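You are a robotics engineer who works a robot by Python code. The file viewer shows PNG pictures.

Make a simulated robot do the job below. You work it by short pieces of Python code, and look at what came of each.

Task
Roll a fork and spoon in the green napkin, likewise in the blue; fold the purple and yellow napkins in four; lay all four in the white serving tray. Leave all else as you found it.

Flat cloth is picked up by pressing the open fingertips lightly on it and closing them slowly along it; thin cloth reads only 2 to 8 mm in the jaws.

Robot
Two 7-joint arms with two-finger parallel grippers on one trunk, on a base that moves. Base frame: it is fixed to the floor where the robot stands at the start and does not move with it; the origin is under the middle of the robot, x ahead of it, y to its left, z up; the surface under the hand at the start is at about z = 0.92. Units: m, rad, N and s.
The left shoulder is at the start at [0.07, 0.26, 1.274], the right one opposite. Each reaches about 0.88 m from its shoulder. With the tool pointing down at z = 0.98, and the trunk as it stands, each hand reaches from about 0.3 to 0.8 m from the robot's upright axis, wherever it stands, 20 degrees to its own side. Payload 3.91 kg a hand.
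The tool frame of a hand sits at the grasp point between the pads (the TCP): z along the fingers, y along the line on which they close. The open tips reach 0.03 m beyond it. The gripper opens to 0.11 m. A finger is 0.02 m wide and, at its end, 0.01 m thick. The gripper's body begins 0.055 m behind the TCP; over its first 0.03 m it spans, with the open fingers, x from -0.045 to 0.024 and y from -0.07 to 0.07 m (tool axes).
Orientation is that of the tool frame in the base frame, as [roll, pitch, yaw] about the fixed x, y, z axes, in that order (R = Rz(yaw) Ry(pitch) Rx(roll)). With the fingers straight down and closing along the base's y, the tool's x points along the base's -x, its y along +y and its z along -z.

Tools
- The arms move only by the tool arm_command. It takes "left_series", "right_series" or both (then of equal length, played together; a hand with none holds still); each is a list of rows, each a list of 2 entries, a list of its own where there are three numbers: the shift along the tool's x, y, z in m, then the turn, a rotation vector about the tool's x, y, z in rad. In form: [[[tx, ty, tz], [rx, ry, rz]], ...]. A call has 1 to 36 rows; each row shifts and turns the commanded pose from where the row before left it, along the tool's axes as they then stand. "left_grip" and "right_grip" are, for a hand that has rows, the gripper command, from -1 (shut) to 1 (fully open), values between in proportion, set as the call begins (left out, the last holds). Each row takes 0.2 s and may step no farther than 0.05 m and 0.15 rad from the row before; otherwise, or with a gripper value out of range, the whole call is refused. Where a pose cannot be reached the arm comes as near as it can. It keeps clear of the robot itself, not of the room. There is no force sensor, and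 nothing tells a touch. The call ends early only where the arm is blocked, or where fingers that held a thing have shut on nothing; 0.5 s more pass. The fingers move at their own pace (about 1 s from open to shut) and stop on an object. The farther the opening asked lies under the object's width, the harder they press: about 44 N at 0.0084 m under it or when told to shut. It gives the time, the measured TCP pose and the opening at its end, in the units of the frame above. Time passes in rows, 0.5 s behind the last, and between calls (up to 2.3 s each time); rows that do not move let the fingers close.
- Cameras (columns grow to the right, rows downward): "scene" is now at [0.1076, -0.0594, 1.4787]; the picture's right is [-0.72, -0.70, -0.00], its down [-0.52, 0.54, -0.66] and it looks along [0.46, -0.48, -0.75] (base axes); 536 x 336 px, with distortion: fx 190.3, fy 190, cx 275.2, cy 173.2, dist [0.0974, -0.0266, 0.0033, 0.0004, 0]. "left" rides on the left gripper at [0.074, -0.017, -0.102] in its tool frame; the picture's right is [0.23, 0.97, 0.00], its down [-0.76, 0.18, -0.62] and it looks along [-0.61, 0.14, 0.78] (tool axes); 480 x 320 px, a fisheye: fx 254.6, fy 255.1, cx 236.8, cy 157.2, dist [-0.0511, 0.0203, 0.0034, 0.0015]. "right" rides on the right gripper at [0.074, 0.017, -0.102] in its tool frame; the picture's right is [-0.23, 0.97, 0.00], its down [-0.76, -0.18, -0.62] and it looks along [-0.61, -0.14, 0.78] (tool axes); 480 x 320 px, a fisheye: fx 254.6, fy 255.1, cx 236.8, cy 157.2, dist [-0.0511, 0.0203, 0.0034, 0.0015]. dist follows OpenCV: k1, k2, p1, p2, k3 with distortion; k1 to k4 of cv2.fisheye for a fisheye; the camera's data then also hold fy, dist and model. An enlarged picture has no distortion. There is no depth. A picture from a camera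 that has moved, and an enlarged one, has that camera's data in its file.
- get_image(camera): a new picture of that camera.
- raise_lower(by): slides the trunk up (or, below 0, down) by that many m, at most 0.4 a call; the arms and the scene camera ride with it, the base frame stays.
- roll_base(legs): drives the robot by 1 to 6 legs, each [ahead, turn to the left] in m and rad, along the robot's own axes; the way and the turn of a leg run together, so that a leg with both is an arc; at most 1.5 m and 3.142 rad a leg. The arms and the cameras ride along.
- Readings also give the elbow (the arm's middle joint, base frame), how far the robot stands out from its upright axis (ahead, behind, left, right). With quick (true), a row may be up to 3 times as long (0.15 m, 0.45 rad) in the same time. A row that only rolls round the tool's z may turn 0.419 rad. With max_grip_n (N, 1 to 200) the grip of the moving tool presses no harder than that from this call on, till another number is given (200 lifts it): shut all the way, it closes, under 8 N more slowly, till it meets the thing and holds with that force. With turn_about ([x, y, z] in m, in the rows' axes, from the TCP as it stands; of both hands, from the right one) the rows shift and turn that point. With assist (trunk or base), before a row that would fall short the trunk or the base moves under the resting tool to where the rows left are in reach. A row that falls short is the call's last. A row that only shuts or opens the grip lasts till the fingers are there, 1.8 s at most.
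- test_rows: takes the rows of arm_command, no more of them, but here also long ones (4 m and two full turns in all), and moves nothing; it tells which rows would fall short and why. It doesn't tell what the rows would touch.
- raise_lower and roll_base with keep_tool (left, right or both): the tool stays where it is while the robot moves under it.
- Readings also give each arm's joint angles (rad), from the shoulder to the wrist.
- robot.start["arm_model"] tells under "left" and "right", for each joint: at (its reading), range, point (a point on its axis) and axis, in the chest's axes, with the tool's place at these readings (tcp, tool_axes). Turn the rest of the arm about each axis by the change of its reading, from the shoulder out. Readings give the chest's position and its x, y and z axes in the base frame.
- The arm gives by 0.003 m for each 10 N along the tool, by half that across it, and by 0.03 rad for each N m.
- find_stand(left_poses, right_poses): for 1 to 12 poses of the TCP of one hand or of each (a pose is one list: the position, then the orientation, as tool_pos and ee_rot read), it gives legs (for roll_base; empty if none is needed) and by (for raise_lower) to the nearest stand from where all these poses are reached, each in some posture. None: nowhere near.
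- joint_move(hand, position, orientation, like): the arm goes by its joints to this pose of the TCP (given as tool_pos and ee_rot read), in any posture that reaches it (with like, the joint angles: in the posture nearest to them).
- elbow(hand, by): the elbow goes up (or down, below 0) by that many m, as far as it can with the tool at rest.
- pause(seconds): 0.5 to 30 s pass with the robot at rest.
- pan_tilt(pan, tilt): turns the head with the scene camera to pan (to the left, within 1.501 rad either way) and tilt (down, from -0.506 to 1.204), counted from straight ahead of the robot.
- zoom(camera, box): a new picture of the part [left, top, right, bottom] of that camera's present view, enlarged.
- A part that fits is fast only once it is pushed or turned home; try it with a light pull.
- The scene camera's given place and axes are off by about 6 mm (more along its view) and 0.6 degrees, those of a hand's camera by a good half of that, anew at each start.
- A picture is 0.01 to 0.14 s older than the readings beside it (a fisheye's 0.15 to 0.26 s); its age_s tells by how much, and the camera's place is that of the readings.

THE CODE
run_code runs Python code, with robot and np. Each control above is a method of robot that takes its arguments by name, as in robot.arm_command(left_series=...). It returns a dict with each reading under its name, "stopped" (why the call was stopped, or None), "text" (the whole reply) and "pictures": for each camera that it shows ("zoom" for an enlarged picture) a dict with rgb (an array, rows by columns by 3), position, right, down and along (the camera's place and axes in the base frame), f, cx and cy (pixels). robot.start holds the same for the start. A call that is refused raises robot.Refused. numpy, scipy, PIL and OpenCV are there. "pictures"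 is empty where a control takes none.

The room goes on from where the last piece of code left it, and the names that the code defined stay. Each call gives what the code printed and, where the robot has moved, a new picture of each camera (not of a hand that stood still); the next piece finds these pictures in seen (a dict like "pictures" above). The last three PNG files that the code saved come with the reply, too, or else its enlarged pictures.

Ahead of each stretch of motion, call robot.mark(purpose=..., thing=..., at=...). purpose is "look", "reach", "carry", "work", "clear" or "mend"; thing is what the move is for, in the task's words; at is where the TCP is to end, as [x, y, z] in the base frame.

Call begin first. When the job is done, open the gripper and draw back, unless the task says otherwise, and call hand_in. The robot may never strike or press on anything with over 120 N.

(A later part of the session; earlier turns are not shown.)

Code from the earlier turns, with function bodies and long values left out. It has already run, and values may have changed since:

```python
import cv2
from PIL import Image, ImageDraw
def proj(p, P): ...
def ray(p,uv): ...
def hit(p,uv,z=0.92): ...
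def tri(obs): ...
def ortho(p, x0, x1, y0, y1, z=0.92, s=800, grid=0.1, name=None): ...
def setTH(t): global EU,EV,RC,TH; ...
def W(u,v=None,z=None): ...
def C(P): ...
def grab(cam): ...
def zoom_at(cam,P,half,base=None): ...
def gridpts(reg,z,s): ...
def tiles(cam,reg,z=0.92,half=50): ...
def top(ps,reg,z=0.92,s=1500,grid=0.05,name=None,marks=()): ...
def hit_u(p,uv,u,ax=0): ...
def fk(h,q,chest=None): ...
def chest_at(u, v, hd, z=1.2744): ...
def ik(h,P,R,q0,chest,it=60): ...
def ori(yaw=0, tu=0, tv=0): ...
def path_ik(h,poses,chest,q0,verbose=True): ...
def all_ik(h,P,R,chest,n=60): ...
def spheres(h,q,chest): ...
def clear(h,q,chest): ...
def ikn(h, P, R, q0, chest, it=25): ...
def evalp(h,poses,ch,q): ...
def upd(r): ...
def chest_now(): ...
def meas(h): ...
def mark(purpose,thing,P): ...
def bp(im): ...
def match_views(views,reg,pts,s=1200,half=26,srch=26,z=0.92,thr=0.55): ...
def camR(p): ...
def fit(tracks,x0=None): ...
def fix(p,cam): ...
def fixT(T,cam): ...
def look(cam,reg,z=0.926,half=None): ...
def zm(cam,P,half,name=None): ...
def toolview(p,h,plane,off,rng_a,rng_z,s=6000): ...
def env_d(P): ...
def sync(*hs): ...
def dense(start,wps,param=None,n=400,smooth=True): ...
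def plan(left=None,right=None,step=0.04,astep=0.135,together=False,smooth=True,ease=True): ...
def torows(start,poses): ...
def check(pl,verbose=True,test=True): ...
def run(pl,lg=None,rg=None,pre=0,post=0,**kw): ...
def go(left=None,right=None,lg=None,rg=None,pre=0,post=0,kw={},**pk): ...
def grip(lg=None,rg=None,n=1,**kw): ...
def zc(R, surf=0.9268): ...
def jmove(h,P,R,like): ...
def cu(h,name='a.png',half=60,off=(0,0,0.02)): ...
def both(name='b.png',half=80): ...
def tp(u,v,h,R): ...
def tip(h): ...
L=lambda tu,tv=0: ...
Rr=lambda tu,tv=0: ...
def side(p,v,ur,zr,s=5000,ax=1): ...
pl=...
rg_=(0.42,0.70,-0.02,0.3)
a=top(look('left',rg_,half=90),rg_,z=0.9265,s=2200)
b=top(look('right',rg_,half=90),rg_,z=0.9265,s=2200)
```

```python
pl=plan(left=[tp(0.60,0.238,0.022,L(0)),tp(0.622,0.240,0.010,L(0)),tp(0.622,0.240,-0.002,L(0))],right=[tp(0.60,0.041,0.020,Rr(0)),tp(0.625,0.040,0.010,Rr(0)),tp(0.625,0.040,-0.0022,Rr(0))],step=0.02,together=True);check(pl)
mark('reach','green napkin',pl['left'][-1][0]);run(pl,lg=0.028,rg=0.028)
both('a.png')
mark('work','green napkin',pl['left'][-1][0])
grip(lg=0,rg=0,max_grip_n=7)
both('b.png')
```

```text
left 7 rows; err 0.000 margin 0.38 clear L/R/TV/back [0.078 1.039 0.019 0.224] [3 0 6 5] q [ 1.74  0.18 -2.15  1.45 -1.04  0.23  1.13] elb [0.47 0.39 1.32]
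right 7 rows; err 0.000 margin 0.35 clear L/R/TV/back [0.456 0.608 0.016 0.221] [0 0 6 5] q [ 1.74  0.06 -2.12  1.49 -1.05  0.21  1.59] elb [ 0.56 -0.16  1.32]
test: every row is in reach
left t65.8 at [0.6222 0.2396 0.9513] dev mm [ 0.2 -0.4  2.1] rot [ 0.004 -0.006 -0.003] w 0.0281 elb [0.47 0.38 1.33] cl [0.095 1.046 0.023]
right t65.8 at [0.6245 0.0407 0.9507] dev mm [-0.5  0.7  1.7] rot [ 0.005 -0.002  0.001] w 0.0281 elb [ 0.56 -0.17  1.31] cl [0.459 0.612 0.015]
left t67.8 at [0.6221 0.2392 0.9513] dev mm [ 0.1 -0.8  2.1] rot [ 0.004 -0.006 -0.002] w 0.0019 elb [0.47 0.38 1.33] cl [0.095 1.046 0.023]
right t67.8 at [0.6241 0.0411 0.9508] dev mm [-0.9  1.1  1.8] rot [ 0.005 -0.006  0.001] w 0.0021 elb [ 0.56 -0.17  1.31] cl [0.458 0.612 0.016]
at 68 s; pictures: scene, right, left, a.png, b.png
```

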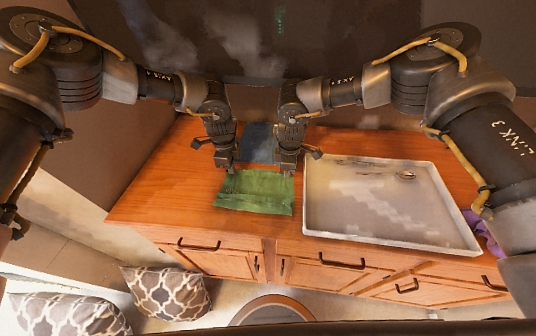

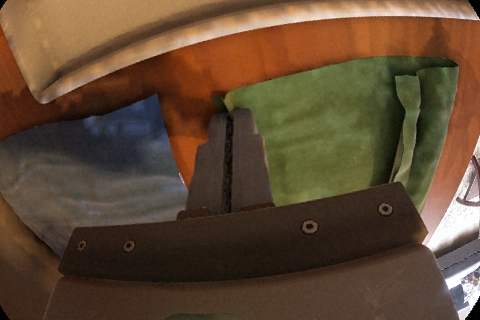

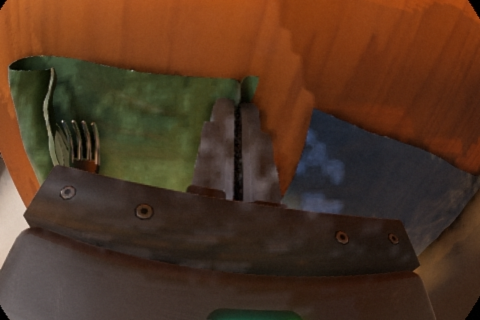

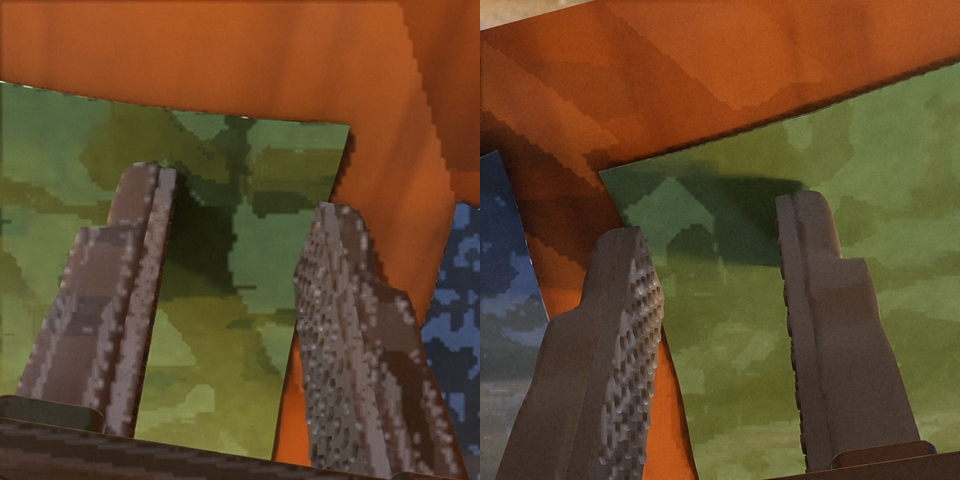

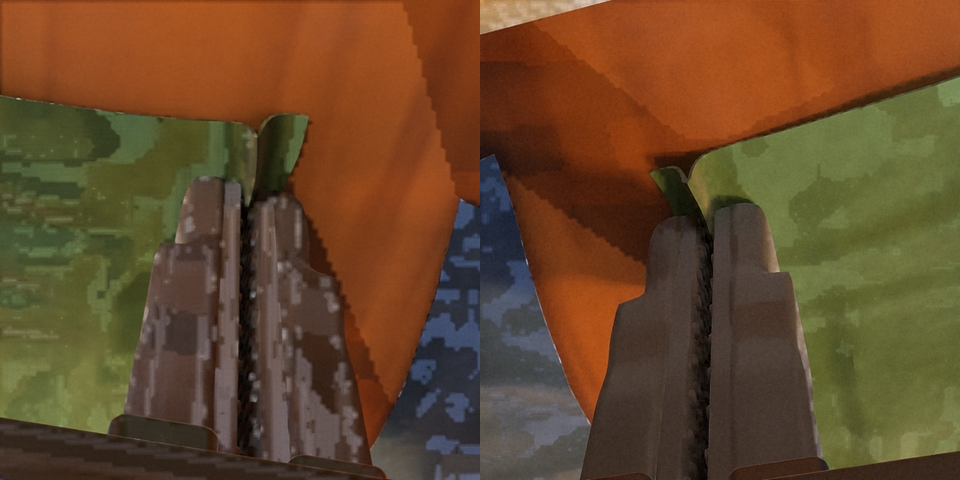

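```python
pl=plan(left=[tp(0.612,0.240,0.022,L(8)),tp(0.575,0.239,0.055,L(14)),tp(0.525,0.239,0.064,L(16)),tp(0.48,0.239,0.048,L(16)),tp(0.458,0.239,0.032,L(16))],
        right=[tp(0.614,0.040,0.022,Rr(8)),tp(0.575,0.041,0.055,Rr(14)),tp(0.522,0.041,0.064,Rr(16)),tp(0.472,0.041,0.045,Rr(16)),tp(0.446,0.041,0.022,Rr(16))],step=0.015,astep=0.08,together=True);check(pl)
mark('work','green napkin',pl['left'][-1][0]);run(pl)
zm('scene',(0.48,0.14,0.94),55,'a.png');both(half=110)
```

```text
left 17 rows; err 0.000 margin 0.12 clear L/R/TV/back [0.035 1.045 0.029 0.229] [ 8 16  0  0] q [ 1.88  0.27 -2.17  2.4  -1.07 -0.42  1.86] elb [0.45 0.42 1.37]
right 17 rows; err 0.000 margin 0.19 clear L/R/TV/back [0.446 0.61  0.024 0.226] [16  1  0  0] q [ 1.9  -0.22 -2.1   2.26 -1.13 -0.26  2.55] elb [ 0.51 -0.06  1.38]
test: every row is in reach
left t71.7 at [0.452  0.2389 0.9819] dev mm [ 0.6 -0.1 -0.4] rot [ 0.002  0.004 -0.002] w 0.0018 elb [0.45 0.42 1.37] cl [0.058 1.045 0.151]
right t71.7 at [0.4393 0.0413 0.9728] dev mm [-0.1  0.3  0.5] rot [0.007 0.002 0.   ] w 0.0021 elb [ 0.52 -0.07  1.36] cl [0.447 0.628 0.076]
at 72 s; pictures: scene, right, left, a.png, b.png
```

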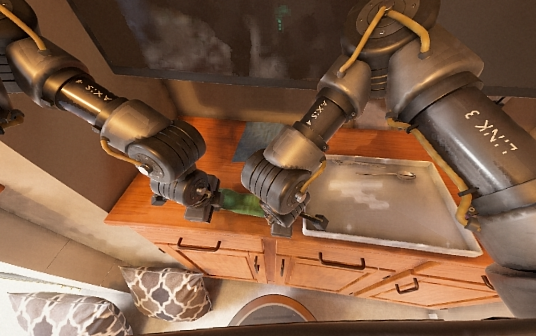

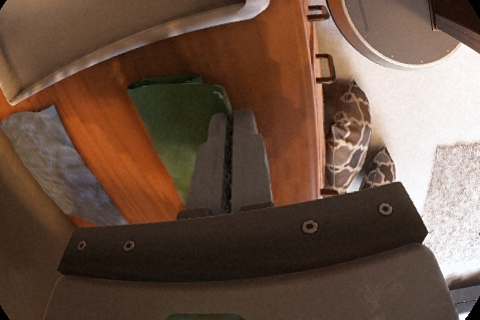

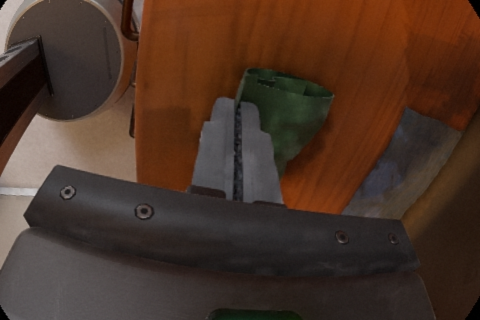

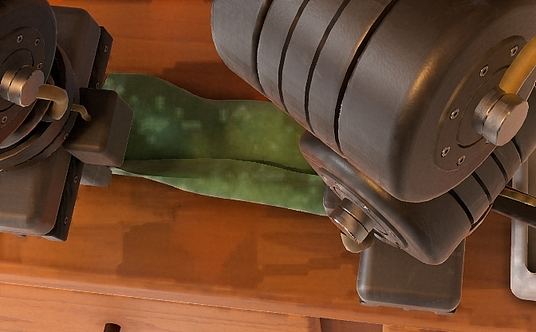

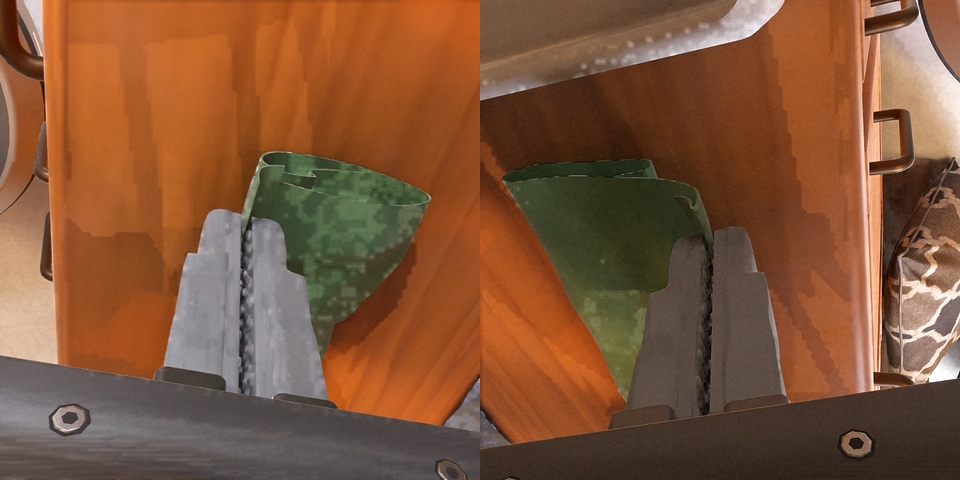

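```python
rg_=(0.40,0.60,-0.02,0.3)
a=top(look('left',rg_,half=90),rg_,z=0.935,s=2500,grid=0.02);b=top(look('right',rg_,half=90),rg_,z=0.935,s=2500,grid=0.02);c=top(look('scene',rg_),rg_,z=0.935,s=2500,grid=0.02)
Image.fromarray(np.vstack([np.hstack([a,b]),np.hstack([c,c*0])])).save('a.png')
Image.fromarray(np.hstack([zm('left',(0.49,0.262,0.94),55)['rgb'],zm('right',(0.49,0.018,0.94),55)['rgb']])).save('b.png')
```

```text
at 72 s; pictures: a.png, b.png
```

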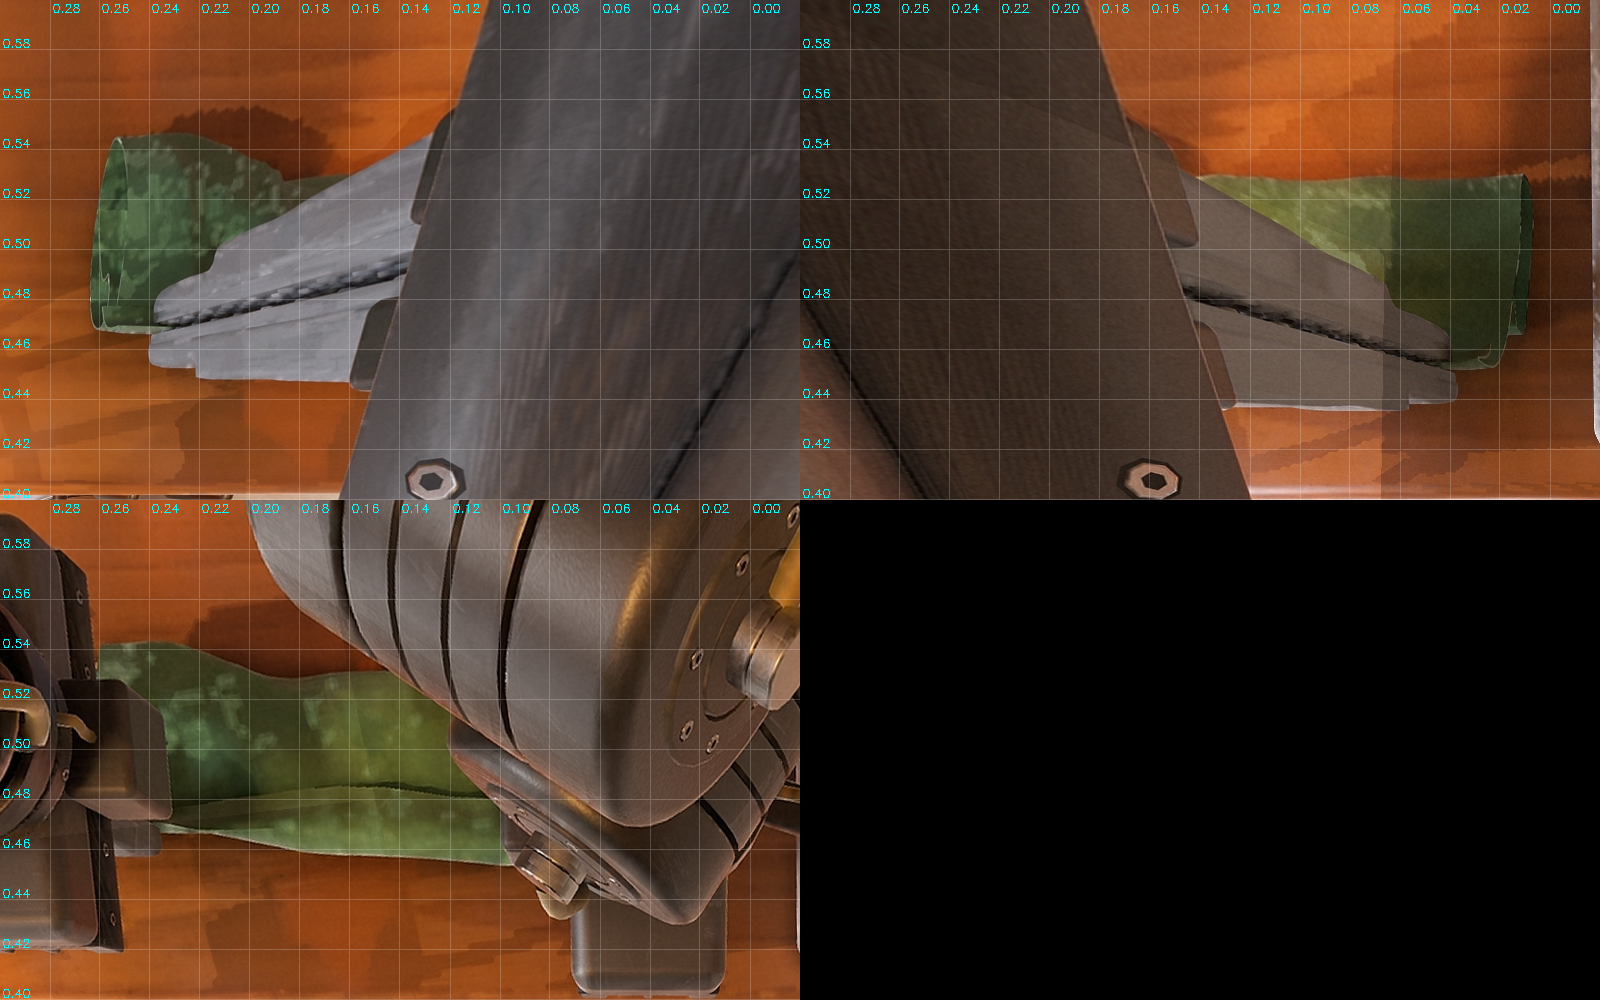

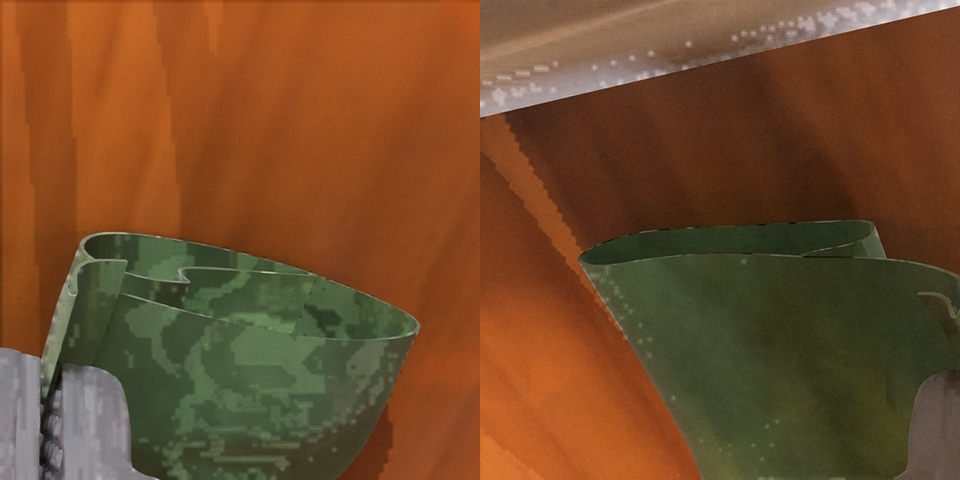

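```python
pl=plan(left=[tp(0.432,0.239,0.020,L(8))],right=[tp(0.418,0.041,0.012,Rr(8))],step=0.008,astep=0.08,together=True);check(pl,test=False)
mark('work','green napkin',pl['left'][-1][0]);run(pl)
def rollview(rg_=(0.39,0.59,-0.02,0.3),ul=0.49,ur=0.49,vl=0.262,vr=0.018):
    a=top(look('left',rg_,half=90),rg_,z=0.935,s=2500,grid=0.02);b=top(look('right',rg_,half=90),rg_,z=0.935,s=2500,grid=0.02)
    Image.fromarray(np.hstack([a,b])).save('a.png')
    Image.fromarray(np.hstack([zm('left',(ul,vl,0.94),70)['rgb'],zm('right',(ur,vr,0.94),70)['rgb']])).save('b.png')
    top(look('scene',rg_),rg_,z=0.935,s=2500,grid=0.02,name='c.png')
rollview(ul=0.475,ur=0.475)
```

```text
left 5 rows; err 0.000 margin 0.12 clear L/R/TV/back [0.049 1.046 0.151 0.393] [4 0 0 0] q [ 1.85  0.29 -2.17  2.38 -1.05 -0.29  1.82] elb [0.45 0.43 1.36]
right 5 rows; err 0.000 margin 0.21 clear L/R/TV/back [0.446 0.628 0.072 0.314] [0 4 4 4] q [ 1.84 -0.16 -2.06  2.25 -1.1  -0.2   2.49] elb [ 0.53 -0.08  1.36]
left t73.3 at [0.4284 0.2389 0.9705] dev mm [-0.3 -0.1 -0.5] rot [ 0.     0.    -0.003] w 0.0018 elb [0.45 0.42 1.37] cl [0.053 1.049 0.152]
right t73.3 at [0.4153 0.0415 0.9638] dev mm [0.6 0.5 0.8] rot [ 0.004 -0.003  0.001] w 0.0021 elb [ 0.53 -0.09  1.35] cl [0.45  0.628 0.067]
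at 73 s; pictures: scene, right, left, a.png, b.png, c.png
```

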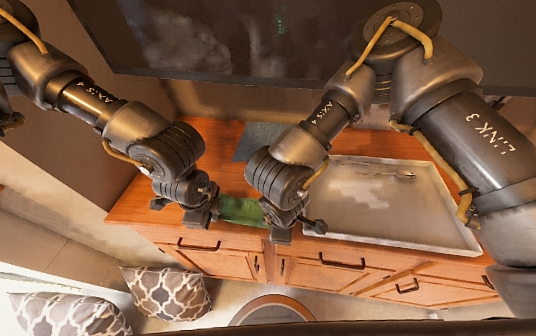

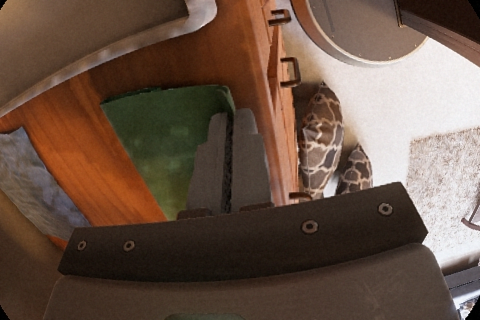

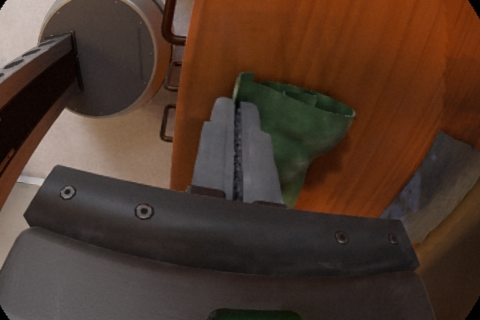

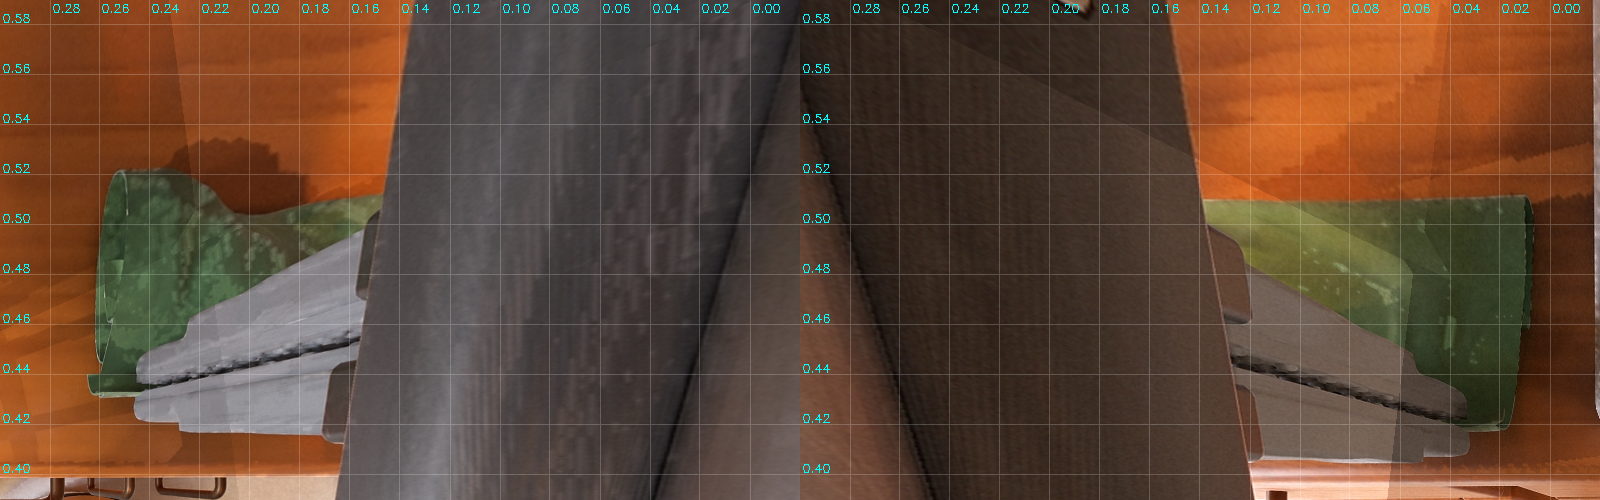

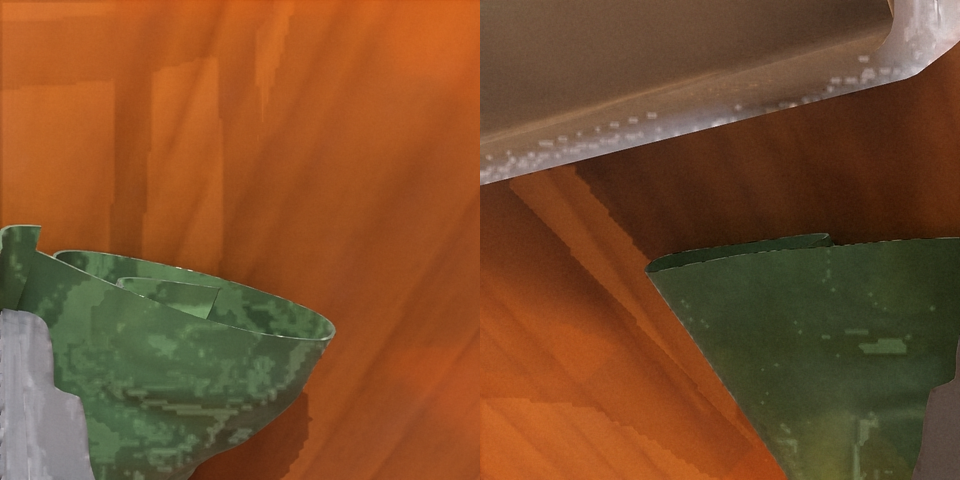

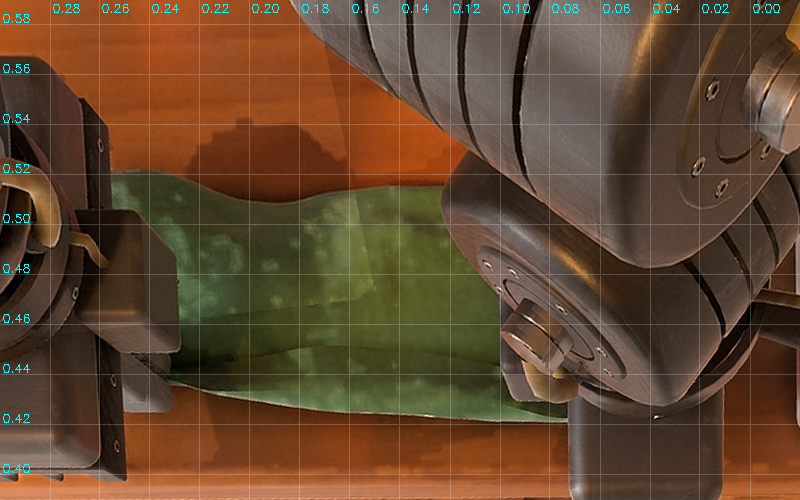

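```python
mark('clear','green napkin',(0.41,0.045,0.99))
go(right=[tp(0.408,0.042,0.018,Rr(5)),tp(0.415,0.05,0.04,Rr(3,4))],rg=0.018,pre=1,step=0.015,ease=False)
Rq=Rr(0,25)
pl=plan(right=[tp(0.470,0.125,0.05,Rr(0,20)),tp(0.481,0.150,0.03,Rq),tp(0.481,0.152,0.0052,Rq)],step=0.018,astep=0.1);check(pl)
mark('reach','green napkin with fork and spoon',pl['right'][-1][0]);run(pl,rg=0.074)
zm('scene',(0.47,0.16,0.94),55,'a.png');both(half=130)
```

```text
right t74.8 at [0.4137 0.0494 0.9922] dev mm [-0.1  1.1  1.1] rot [ 0.    -0.007  0.006] w 0.0181 elb [ 0.54 -0.12  1.37] cl [0.463 0.627 0.06 ]
right 10 rows; err 0.000 margin 0.26 clear L/R/TV/back [0.401 0.607 0.037 0.279] [9 7 9 9] q [ 1.61  0.11 -1.93  1.94 -0.81 -0.25  1.9 ] elb [ 0.56 -0.18  1.28]
test: every row is in reach
right t77.3 at [0.4807 0.143  0.9555] dev mm [-0.3  1.2  1.3] rot [ 0.002 -0.003  0.004] w 0.0742 elb [ 0.56 -0.17  1.28] cl [0.399 0.609 0.038]
at 77 s; pictures: scene, right, a.png, b.png
```

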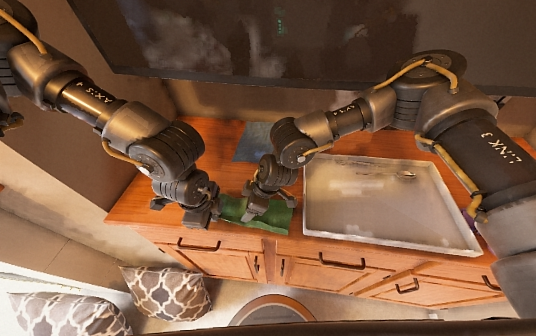

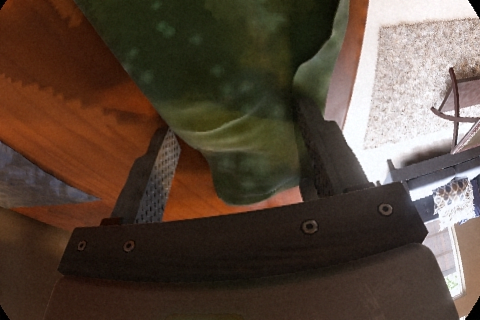

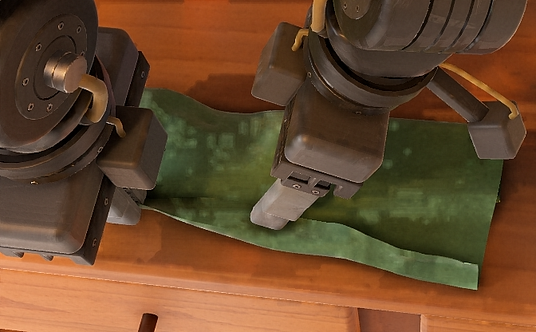

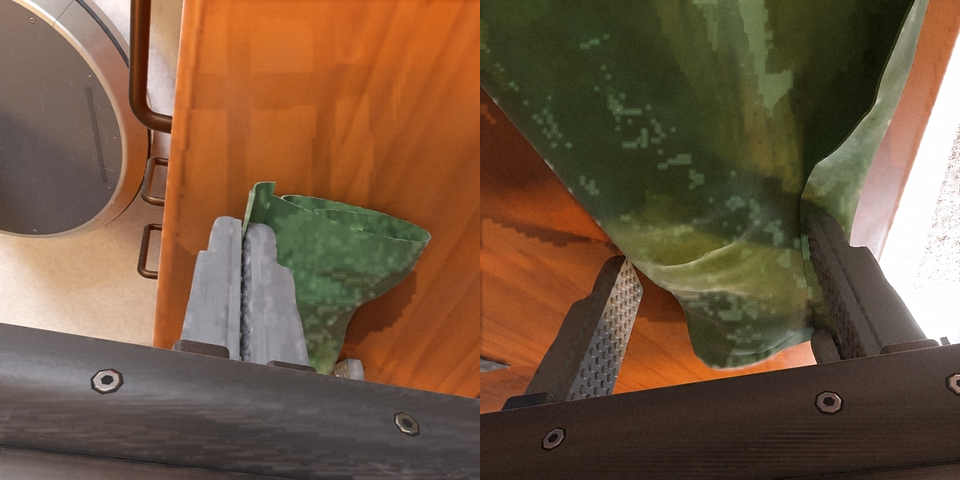

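```python
mark('work','green napkin with fork and spoon',tp(0.479,0.152,0.006,Rq)[0])
go(right=[tp(0.481,0.152,0.012,Rq)],ease=False)
go(right=[tp(0.481,0.152,0.012,Rq),tp(0.479,0.152,0.0065,Rq)],rg=0.052,ease=False,step=0.004,pre=1,smooth=False)
grip(rg=0,max_grip_n=7)
zm('scene',(0.47,0.16,0.94),55,'a.png');both(half=130)
```

```text
right t77.9 at [0.4809 0.1434 0.9625] dev mm [-0.1  1.5  1.5] rot [ 0.002 -0.005  0.003] w 0.0742 elb [ 0.56 -0.17  1.28] cl [0.398 0.608 0.038]
right t80.5 at [0.4793 0.1425 0.9571] dev mm [0.3 0.7 1.6] rot [ 0.002 -0.003  0.004] w 0.0503 elb [ 0.56 -0.17  1.28] cl [0.399 0.608 0.038]
right t84.1 at [0.4793 0.1431 0.9564] dev mm [0.3 1.2 0.9] rot [ 0.002 -0.001  0.005] w 0.008 elb [ 0.56 -0.17  1.28] cl [0.399 0.608 0.038]
at 84 s; pictures: scene, right, a.png, b.png
```

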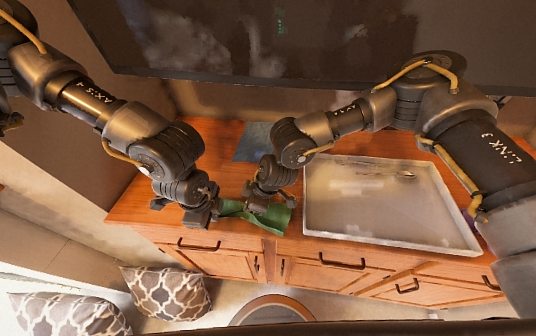

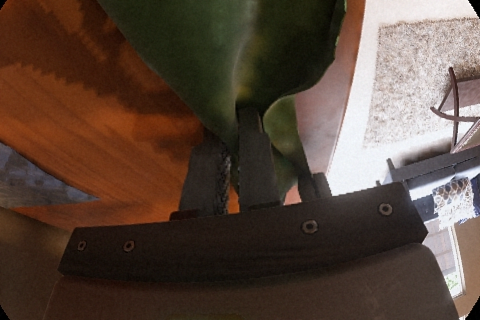

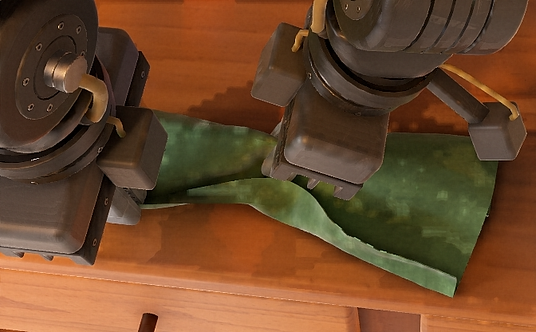

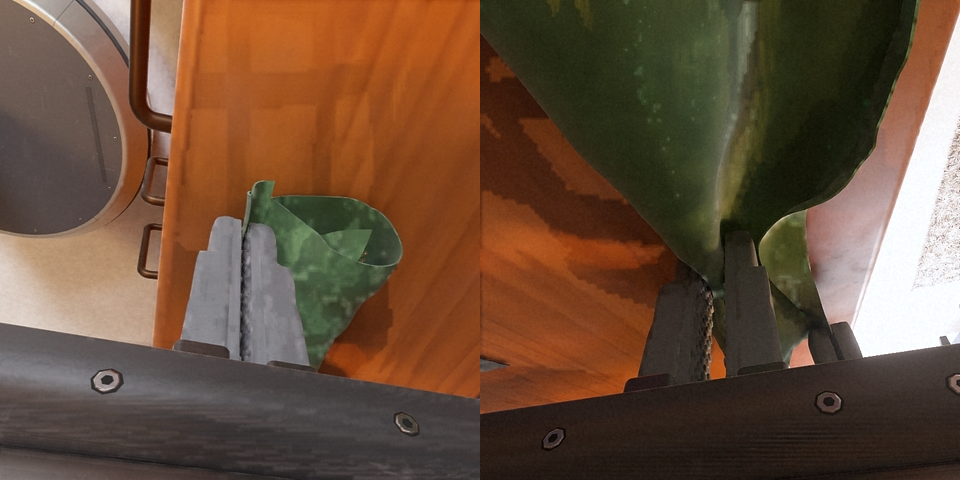

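```python
Image.fromarray(np.hstack([zm('left',(0.475,0.25,0.945),60)['rgb'],zm('right',(0.475,0.15,0.945),50)['rgb']])).save('a.png')
rg_=(0.39,0.57,-0.02,0.3)
top(look('scene',rg_,half=30),rg_,z=0.935,s=3500,grid=0.02,name='b.png')
Image.fromarray(np.hstack([zm('right',(0.46,0.04,0.93),150)['rgb'],robot.zoom(camera='right',box=[120,0,340,220])['pictures']['zoom']['rgb']])).save('c.png')
```

```text
at 84 s; pictures: a.png, b.png, c.png
```

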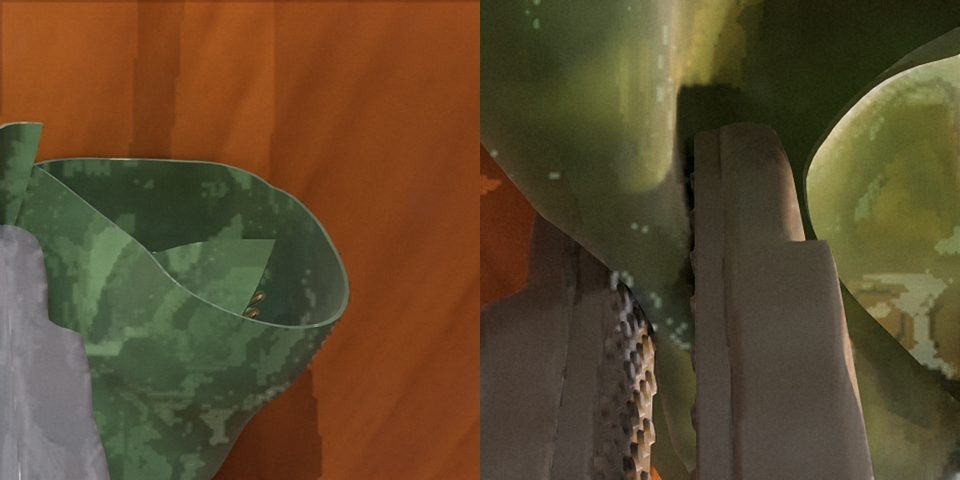

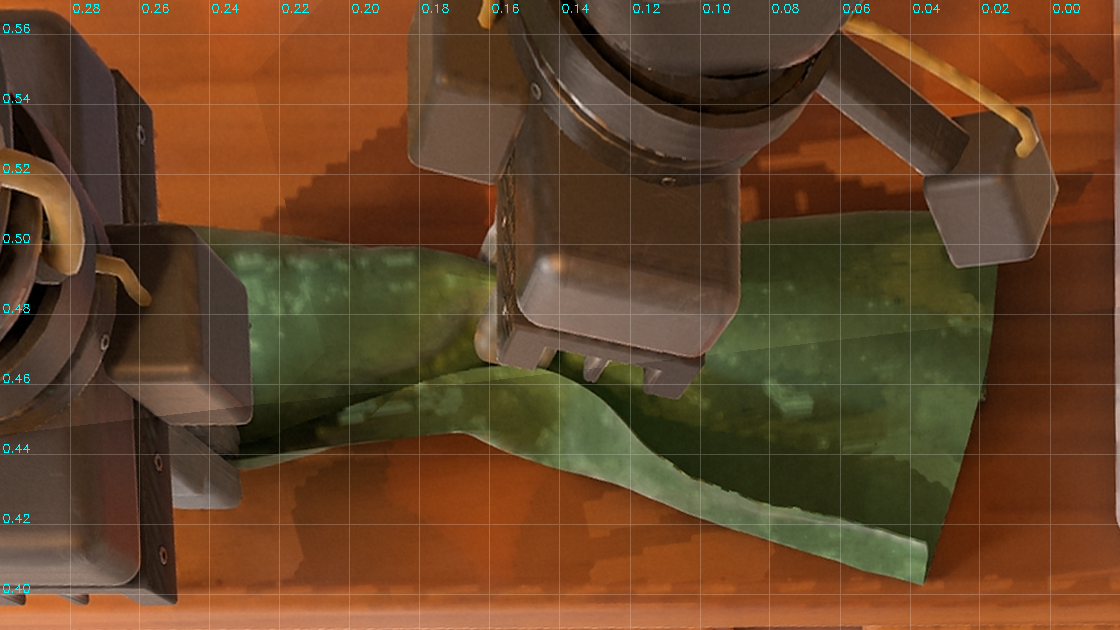

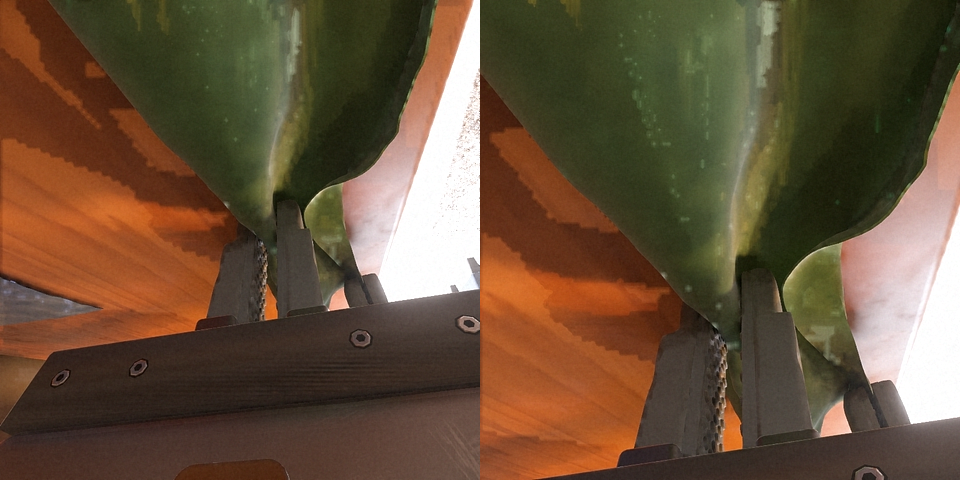

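```python
pl=plan(left=[tp(0.417,0.238,0.012,L(8))],step=0.006,ease=False)
mark('work','green napkin',pl['left'][-1][0]);run(pl)
Image.fromarray(np.hstack([zm('left',(0.465,0.25,0.945),75)['rgb'],robot.zoom(camera='right',box=[120,0,340,220])['pictures']['zoom']['rgb']])).save('a.png')
top(look('scene',rg_,half=30),rg_,z=0.935,s=3500,grid=0.02,name='b.png')
```

```text
left t85.2 at [0.4143 0.2379 0.9626] dev mm [ 0.6 -0.1 -0.4] rot [-0.002 -0.002 -0.003] w 0.0018 elb [0.45 0.42 1.36] cl [0.059 1.046 0.147]
at 85 s; pictures: scene, left, a.png, b.png
```

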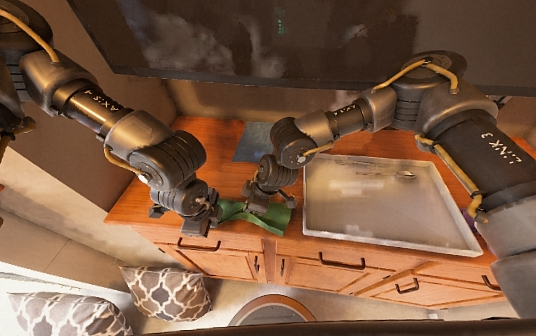

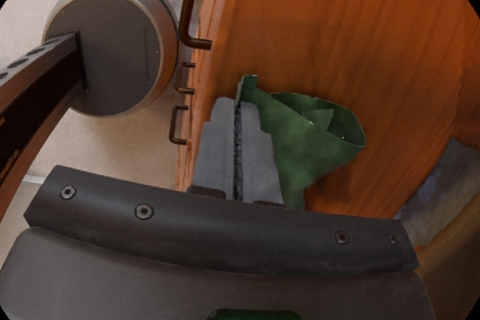

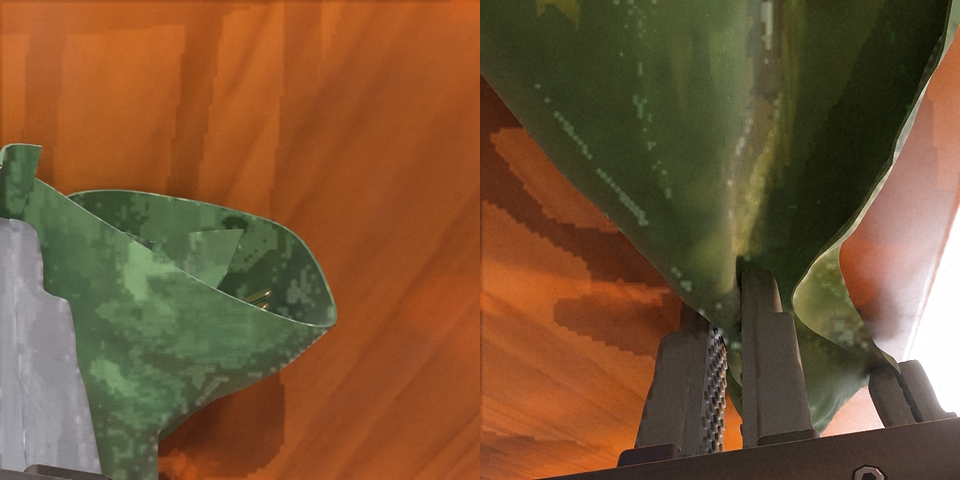

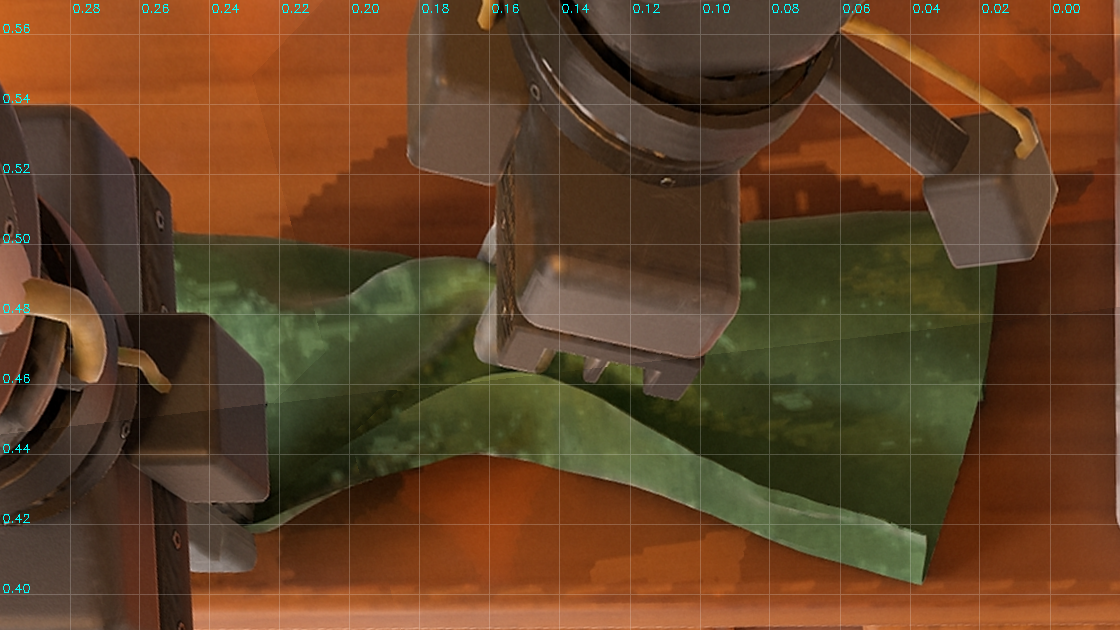

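```python
mark('clear','green napkin',(0.40,0.262,1.03))
go(left=[tp(0.407,0.240,0.02,L(6)),tp(0.405,0.258,0.075,L(0,5))],lg=0.02,pre=2,step=0.022)
pl=plan(right=[tp(0.481,0.150,0.035,Rq)],step=0.01);mark('work','green napkin with fork and spoon',tp(0.54,0.14,0.075,Rq)[0]);run(pl)
zm('scene',(0.47,0.14,0.96),60,'a.png');both(half=140)
```

```text
left t87.6 at [0.4051 0.2552 1.0264] dev mm [ 0.1 -0.7  0.3] rot [ 0.004 -0.002 -0.   ] w 0.0198 elb [0.43 0.42 1.42] cl [0.054 1.046 0.172]
right t88.7 at [0.4809 0.1408 0.9851] dev mm [-0.1  0.9  1.1] rot [ 0.002 -0.001  0.003] w 0.0074 elb [ 0.56 -0.18  1.3 ] cl [0.401 0.606 0.038]
at 89 s; pictures: scene, right, left, a.png, b.png
```

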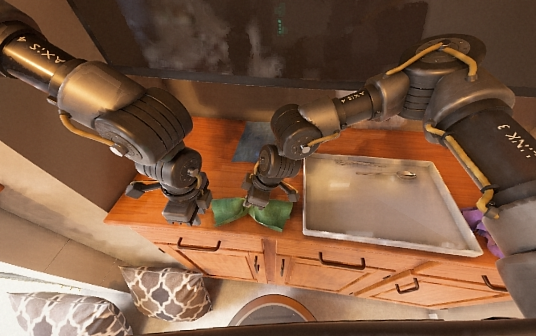

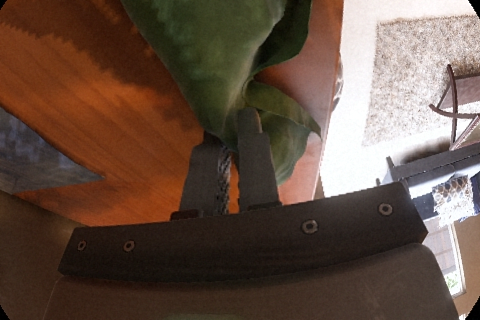

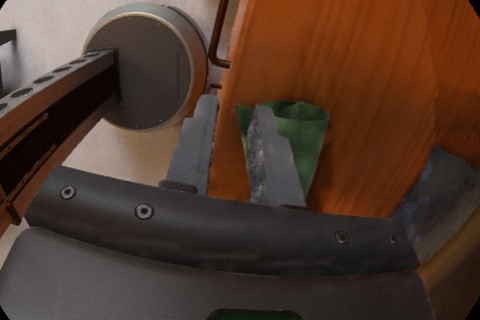

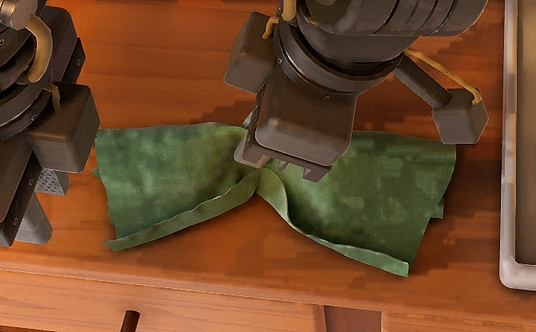

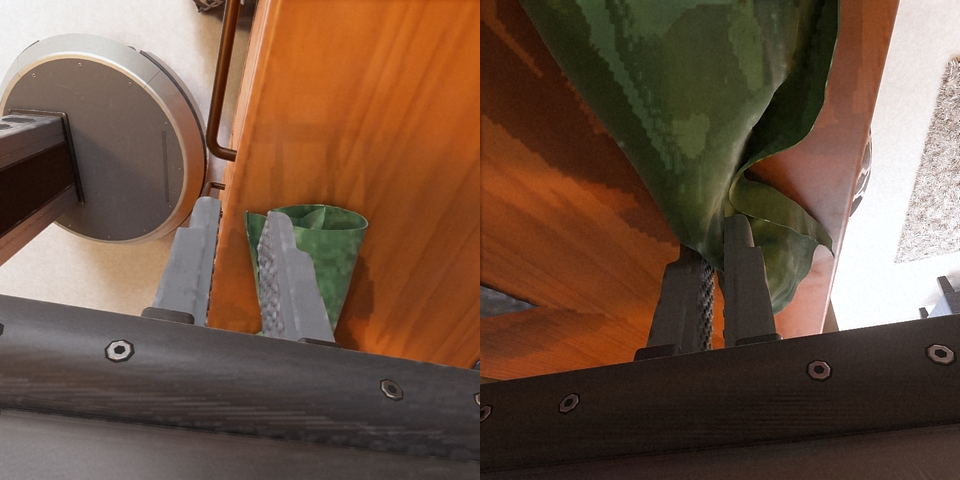

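```python
pl_=zm('left',(0.47,0.25,0.945),50);ps_=zm('scene',(0.47,0.22,0.945),22);ps2_=zm('scene',(0.47,0.06,0.945),22)
Image.fromarray(pl_['rgb']).save('a.png');Image.fromarray(np.hstack([ps_['rgb'],ps2_['rgb']])).save('b.png')
pr_=fixT([grab('right'),robot.zoom(camera='right',box=[100,0,340,120])['pictures']['zoom']],'right')[1];Image.fromarray(pr_['rgb']).save('c.png')
```

```text
at 89 s; pictures: a.png, b.png, c.png
```

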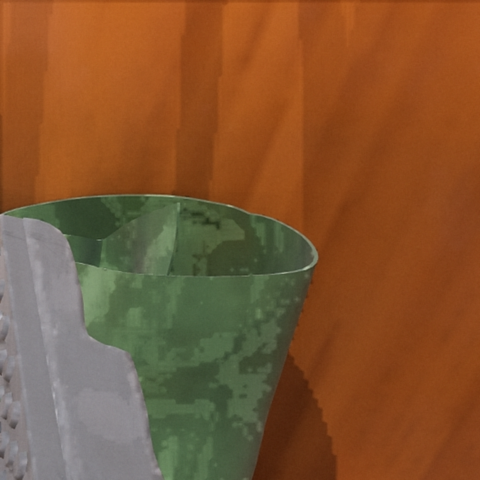

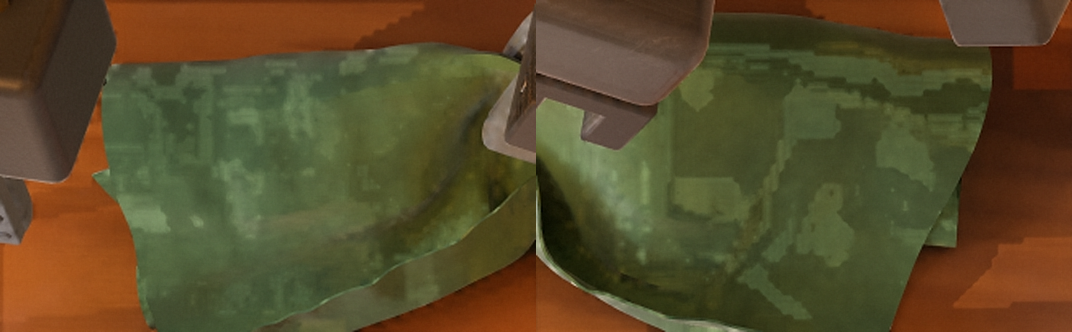

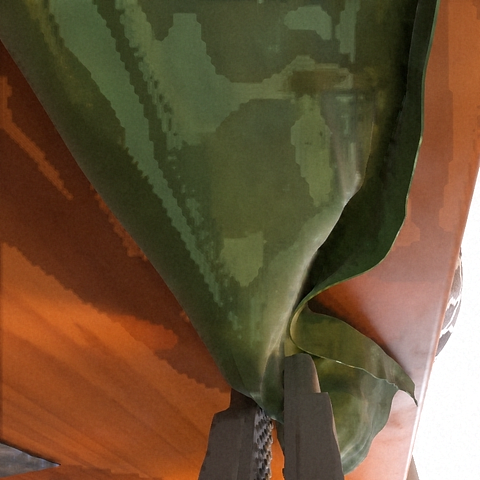

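```python
mark('mend','green napkin',tp(0.472,0.151,0.008,Rq)[0])
go(right=[tp(0.472,0.151,0.008,Rq)],step=0.01)
go(right=[tp(0.472,0.151,0.0075,Rq)],rg=0.05,max_dummy=None,ease=False,post=2,kw=dict(max_grip_n=20)) if False else go(right=[tp(0.472,0.151,0.0075,Rq)],rg=0.05,ease=False,post=2,kw=dict(max_grip_n=20))
pl=plan(right=[tp(0.472,0.135,0.05,Rq),tp(0.47,0.03,0.085,Rr(0,15))],step=0.025);run(pl)
rg_=(0.38,0.57,-0.02,0.3)
top(look('scene',rg_,half=30),rg_,z=0.935,s=3500,grid=0.02,name='b.png')
Image.fromarray(np.hstack([zm('left',(0.465,0.25,0.945),60)['rgb'],zm('right',(0.47,0.03,0.94),75)['rgb']])).save('a.png')
```

```text
right t90.1 at [0.4736 0.1422 0.9671] dev mm [ 1.6  1.3 10.1] rot [ 0.013 -0.014  0.002] w 0.0076 elb [ 0.56 -0.17  1.29] cl [0.401 0.608 0.039]
right t91.2 at [0.4715 0.1425 0.9611] dev mm [-0.5  1.6  4.6] rot [ 0.006 -0.01   0.002] w 0.0503 elb [ 0.56 -0.17  1.28] cl [0.4   0.609 0.039]
right t93.2 at [0.469  0.024  1.0361] dev mm [-1.   0.2  0.7] rot [ 0.005 -0.005 -0.   ] w 0.0504 elb [ 0.55 -0.25  1.38] cl [0.506 0.541 0.049]
at 93 s; pictures: scene, right, b.png, a.png
```

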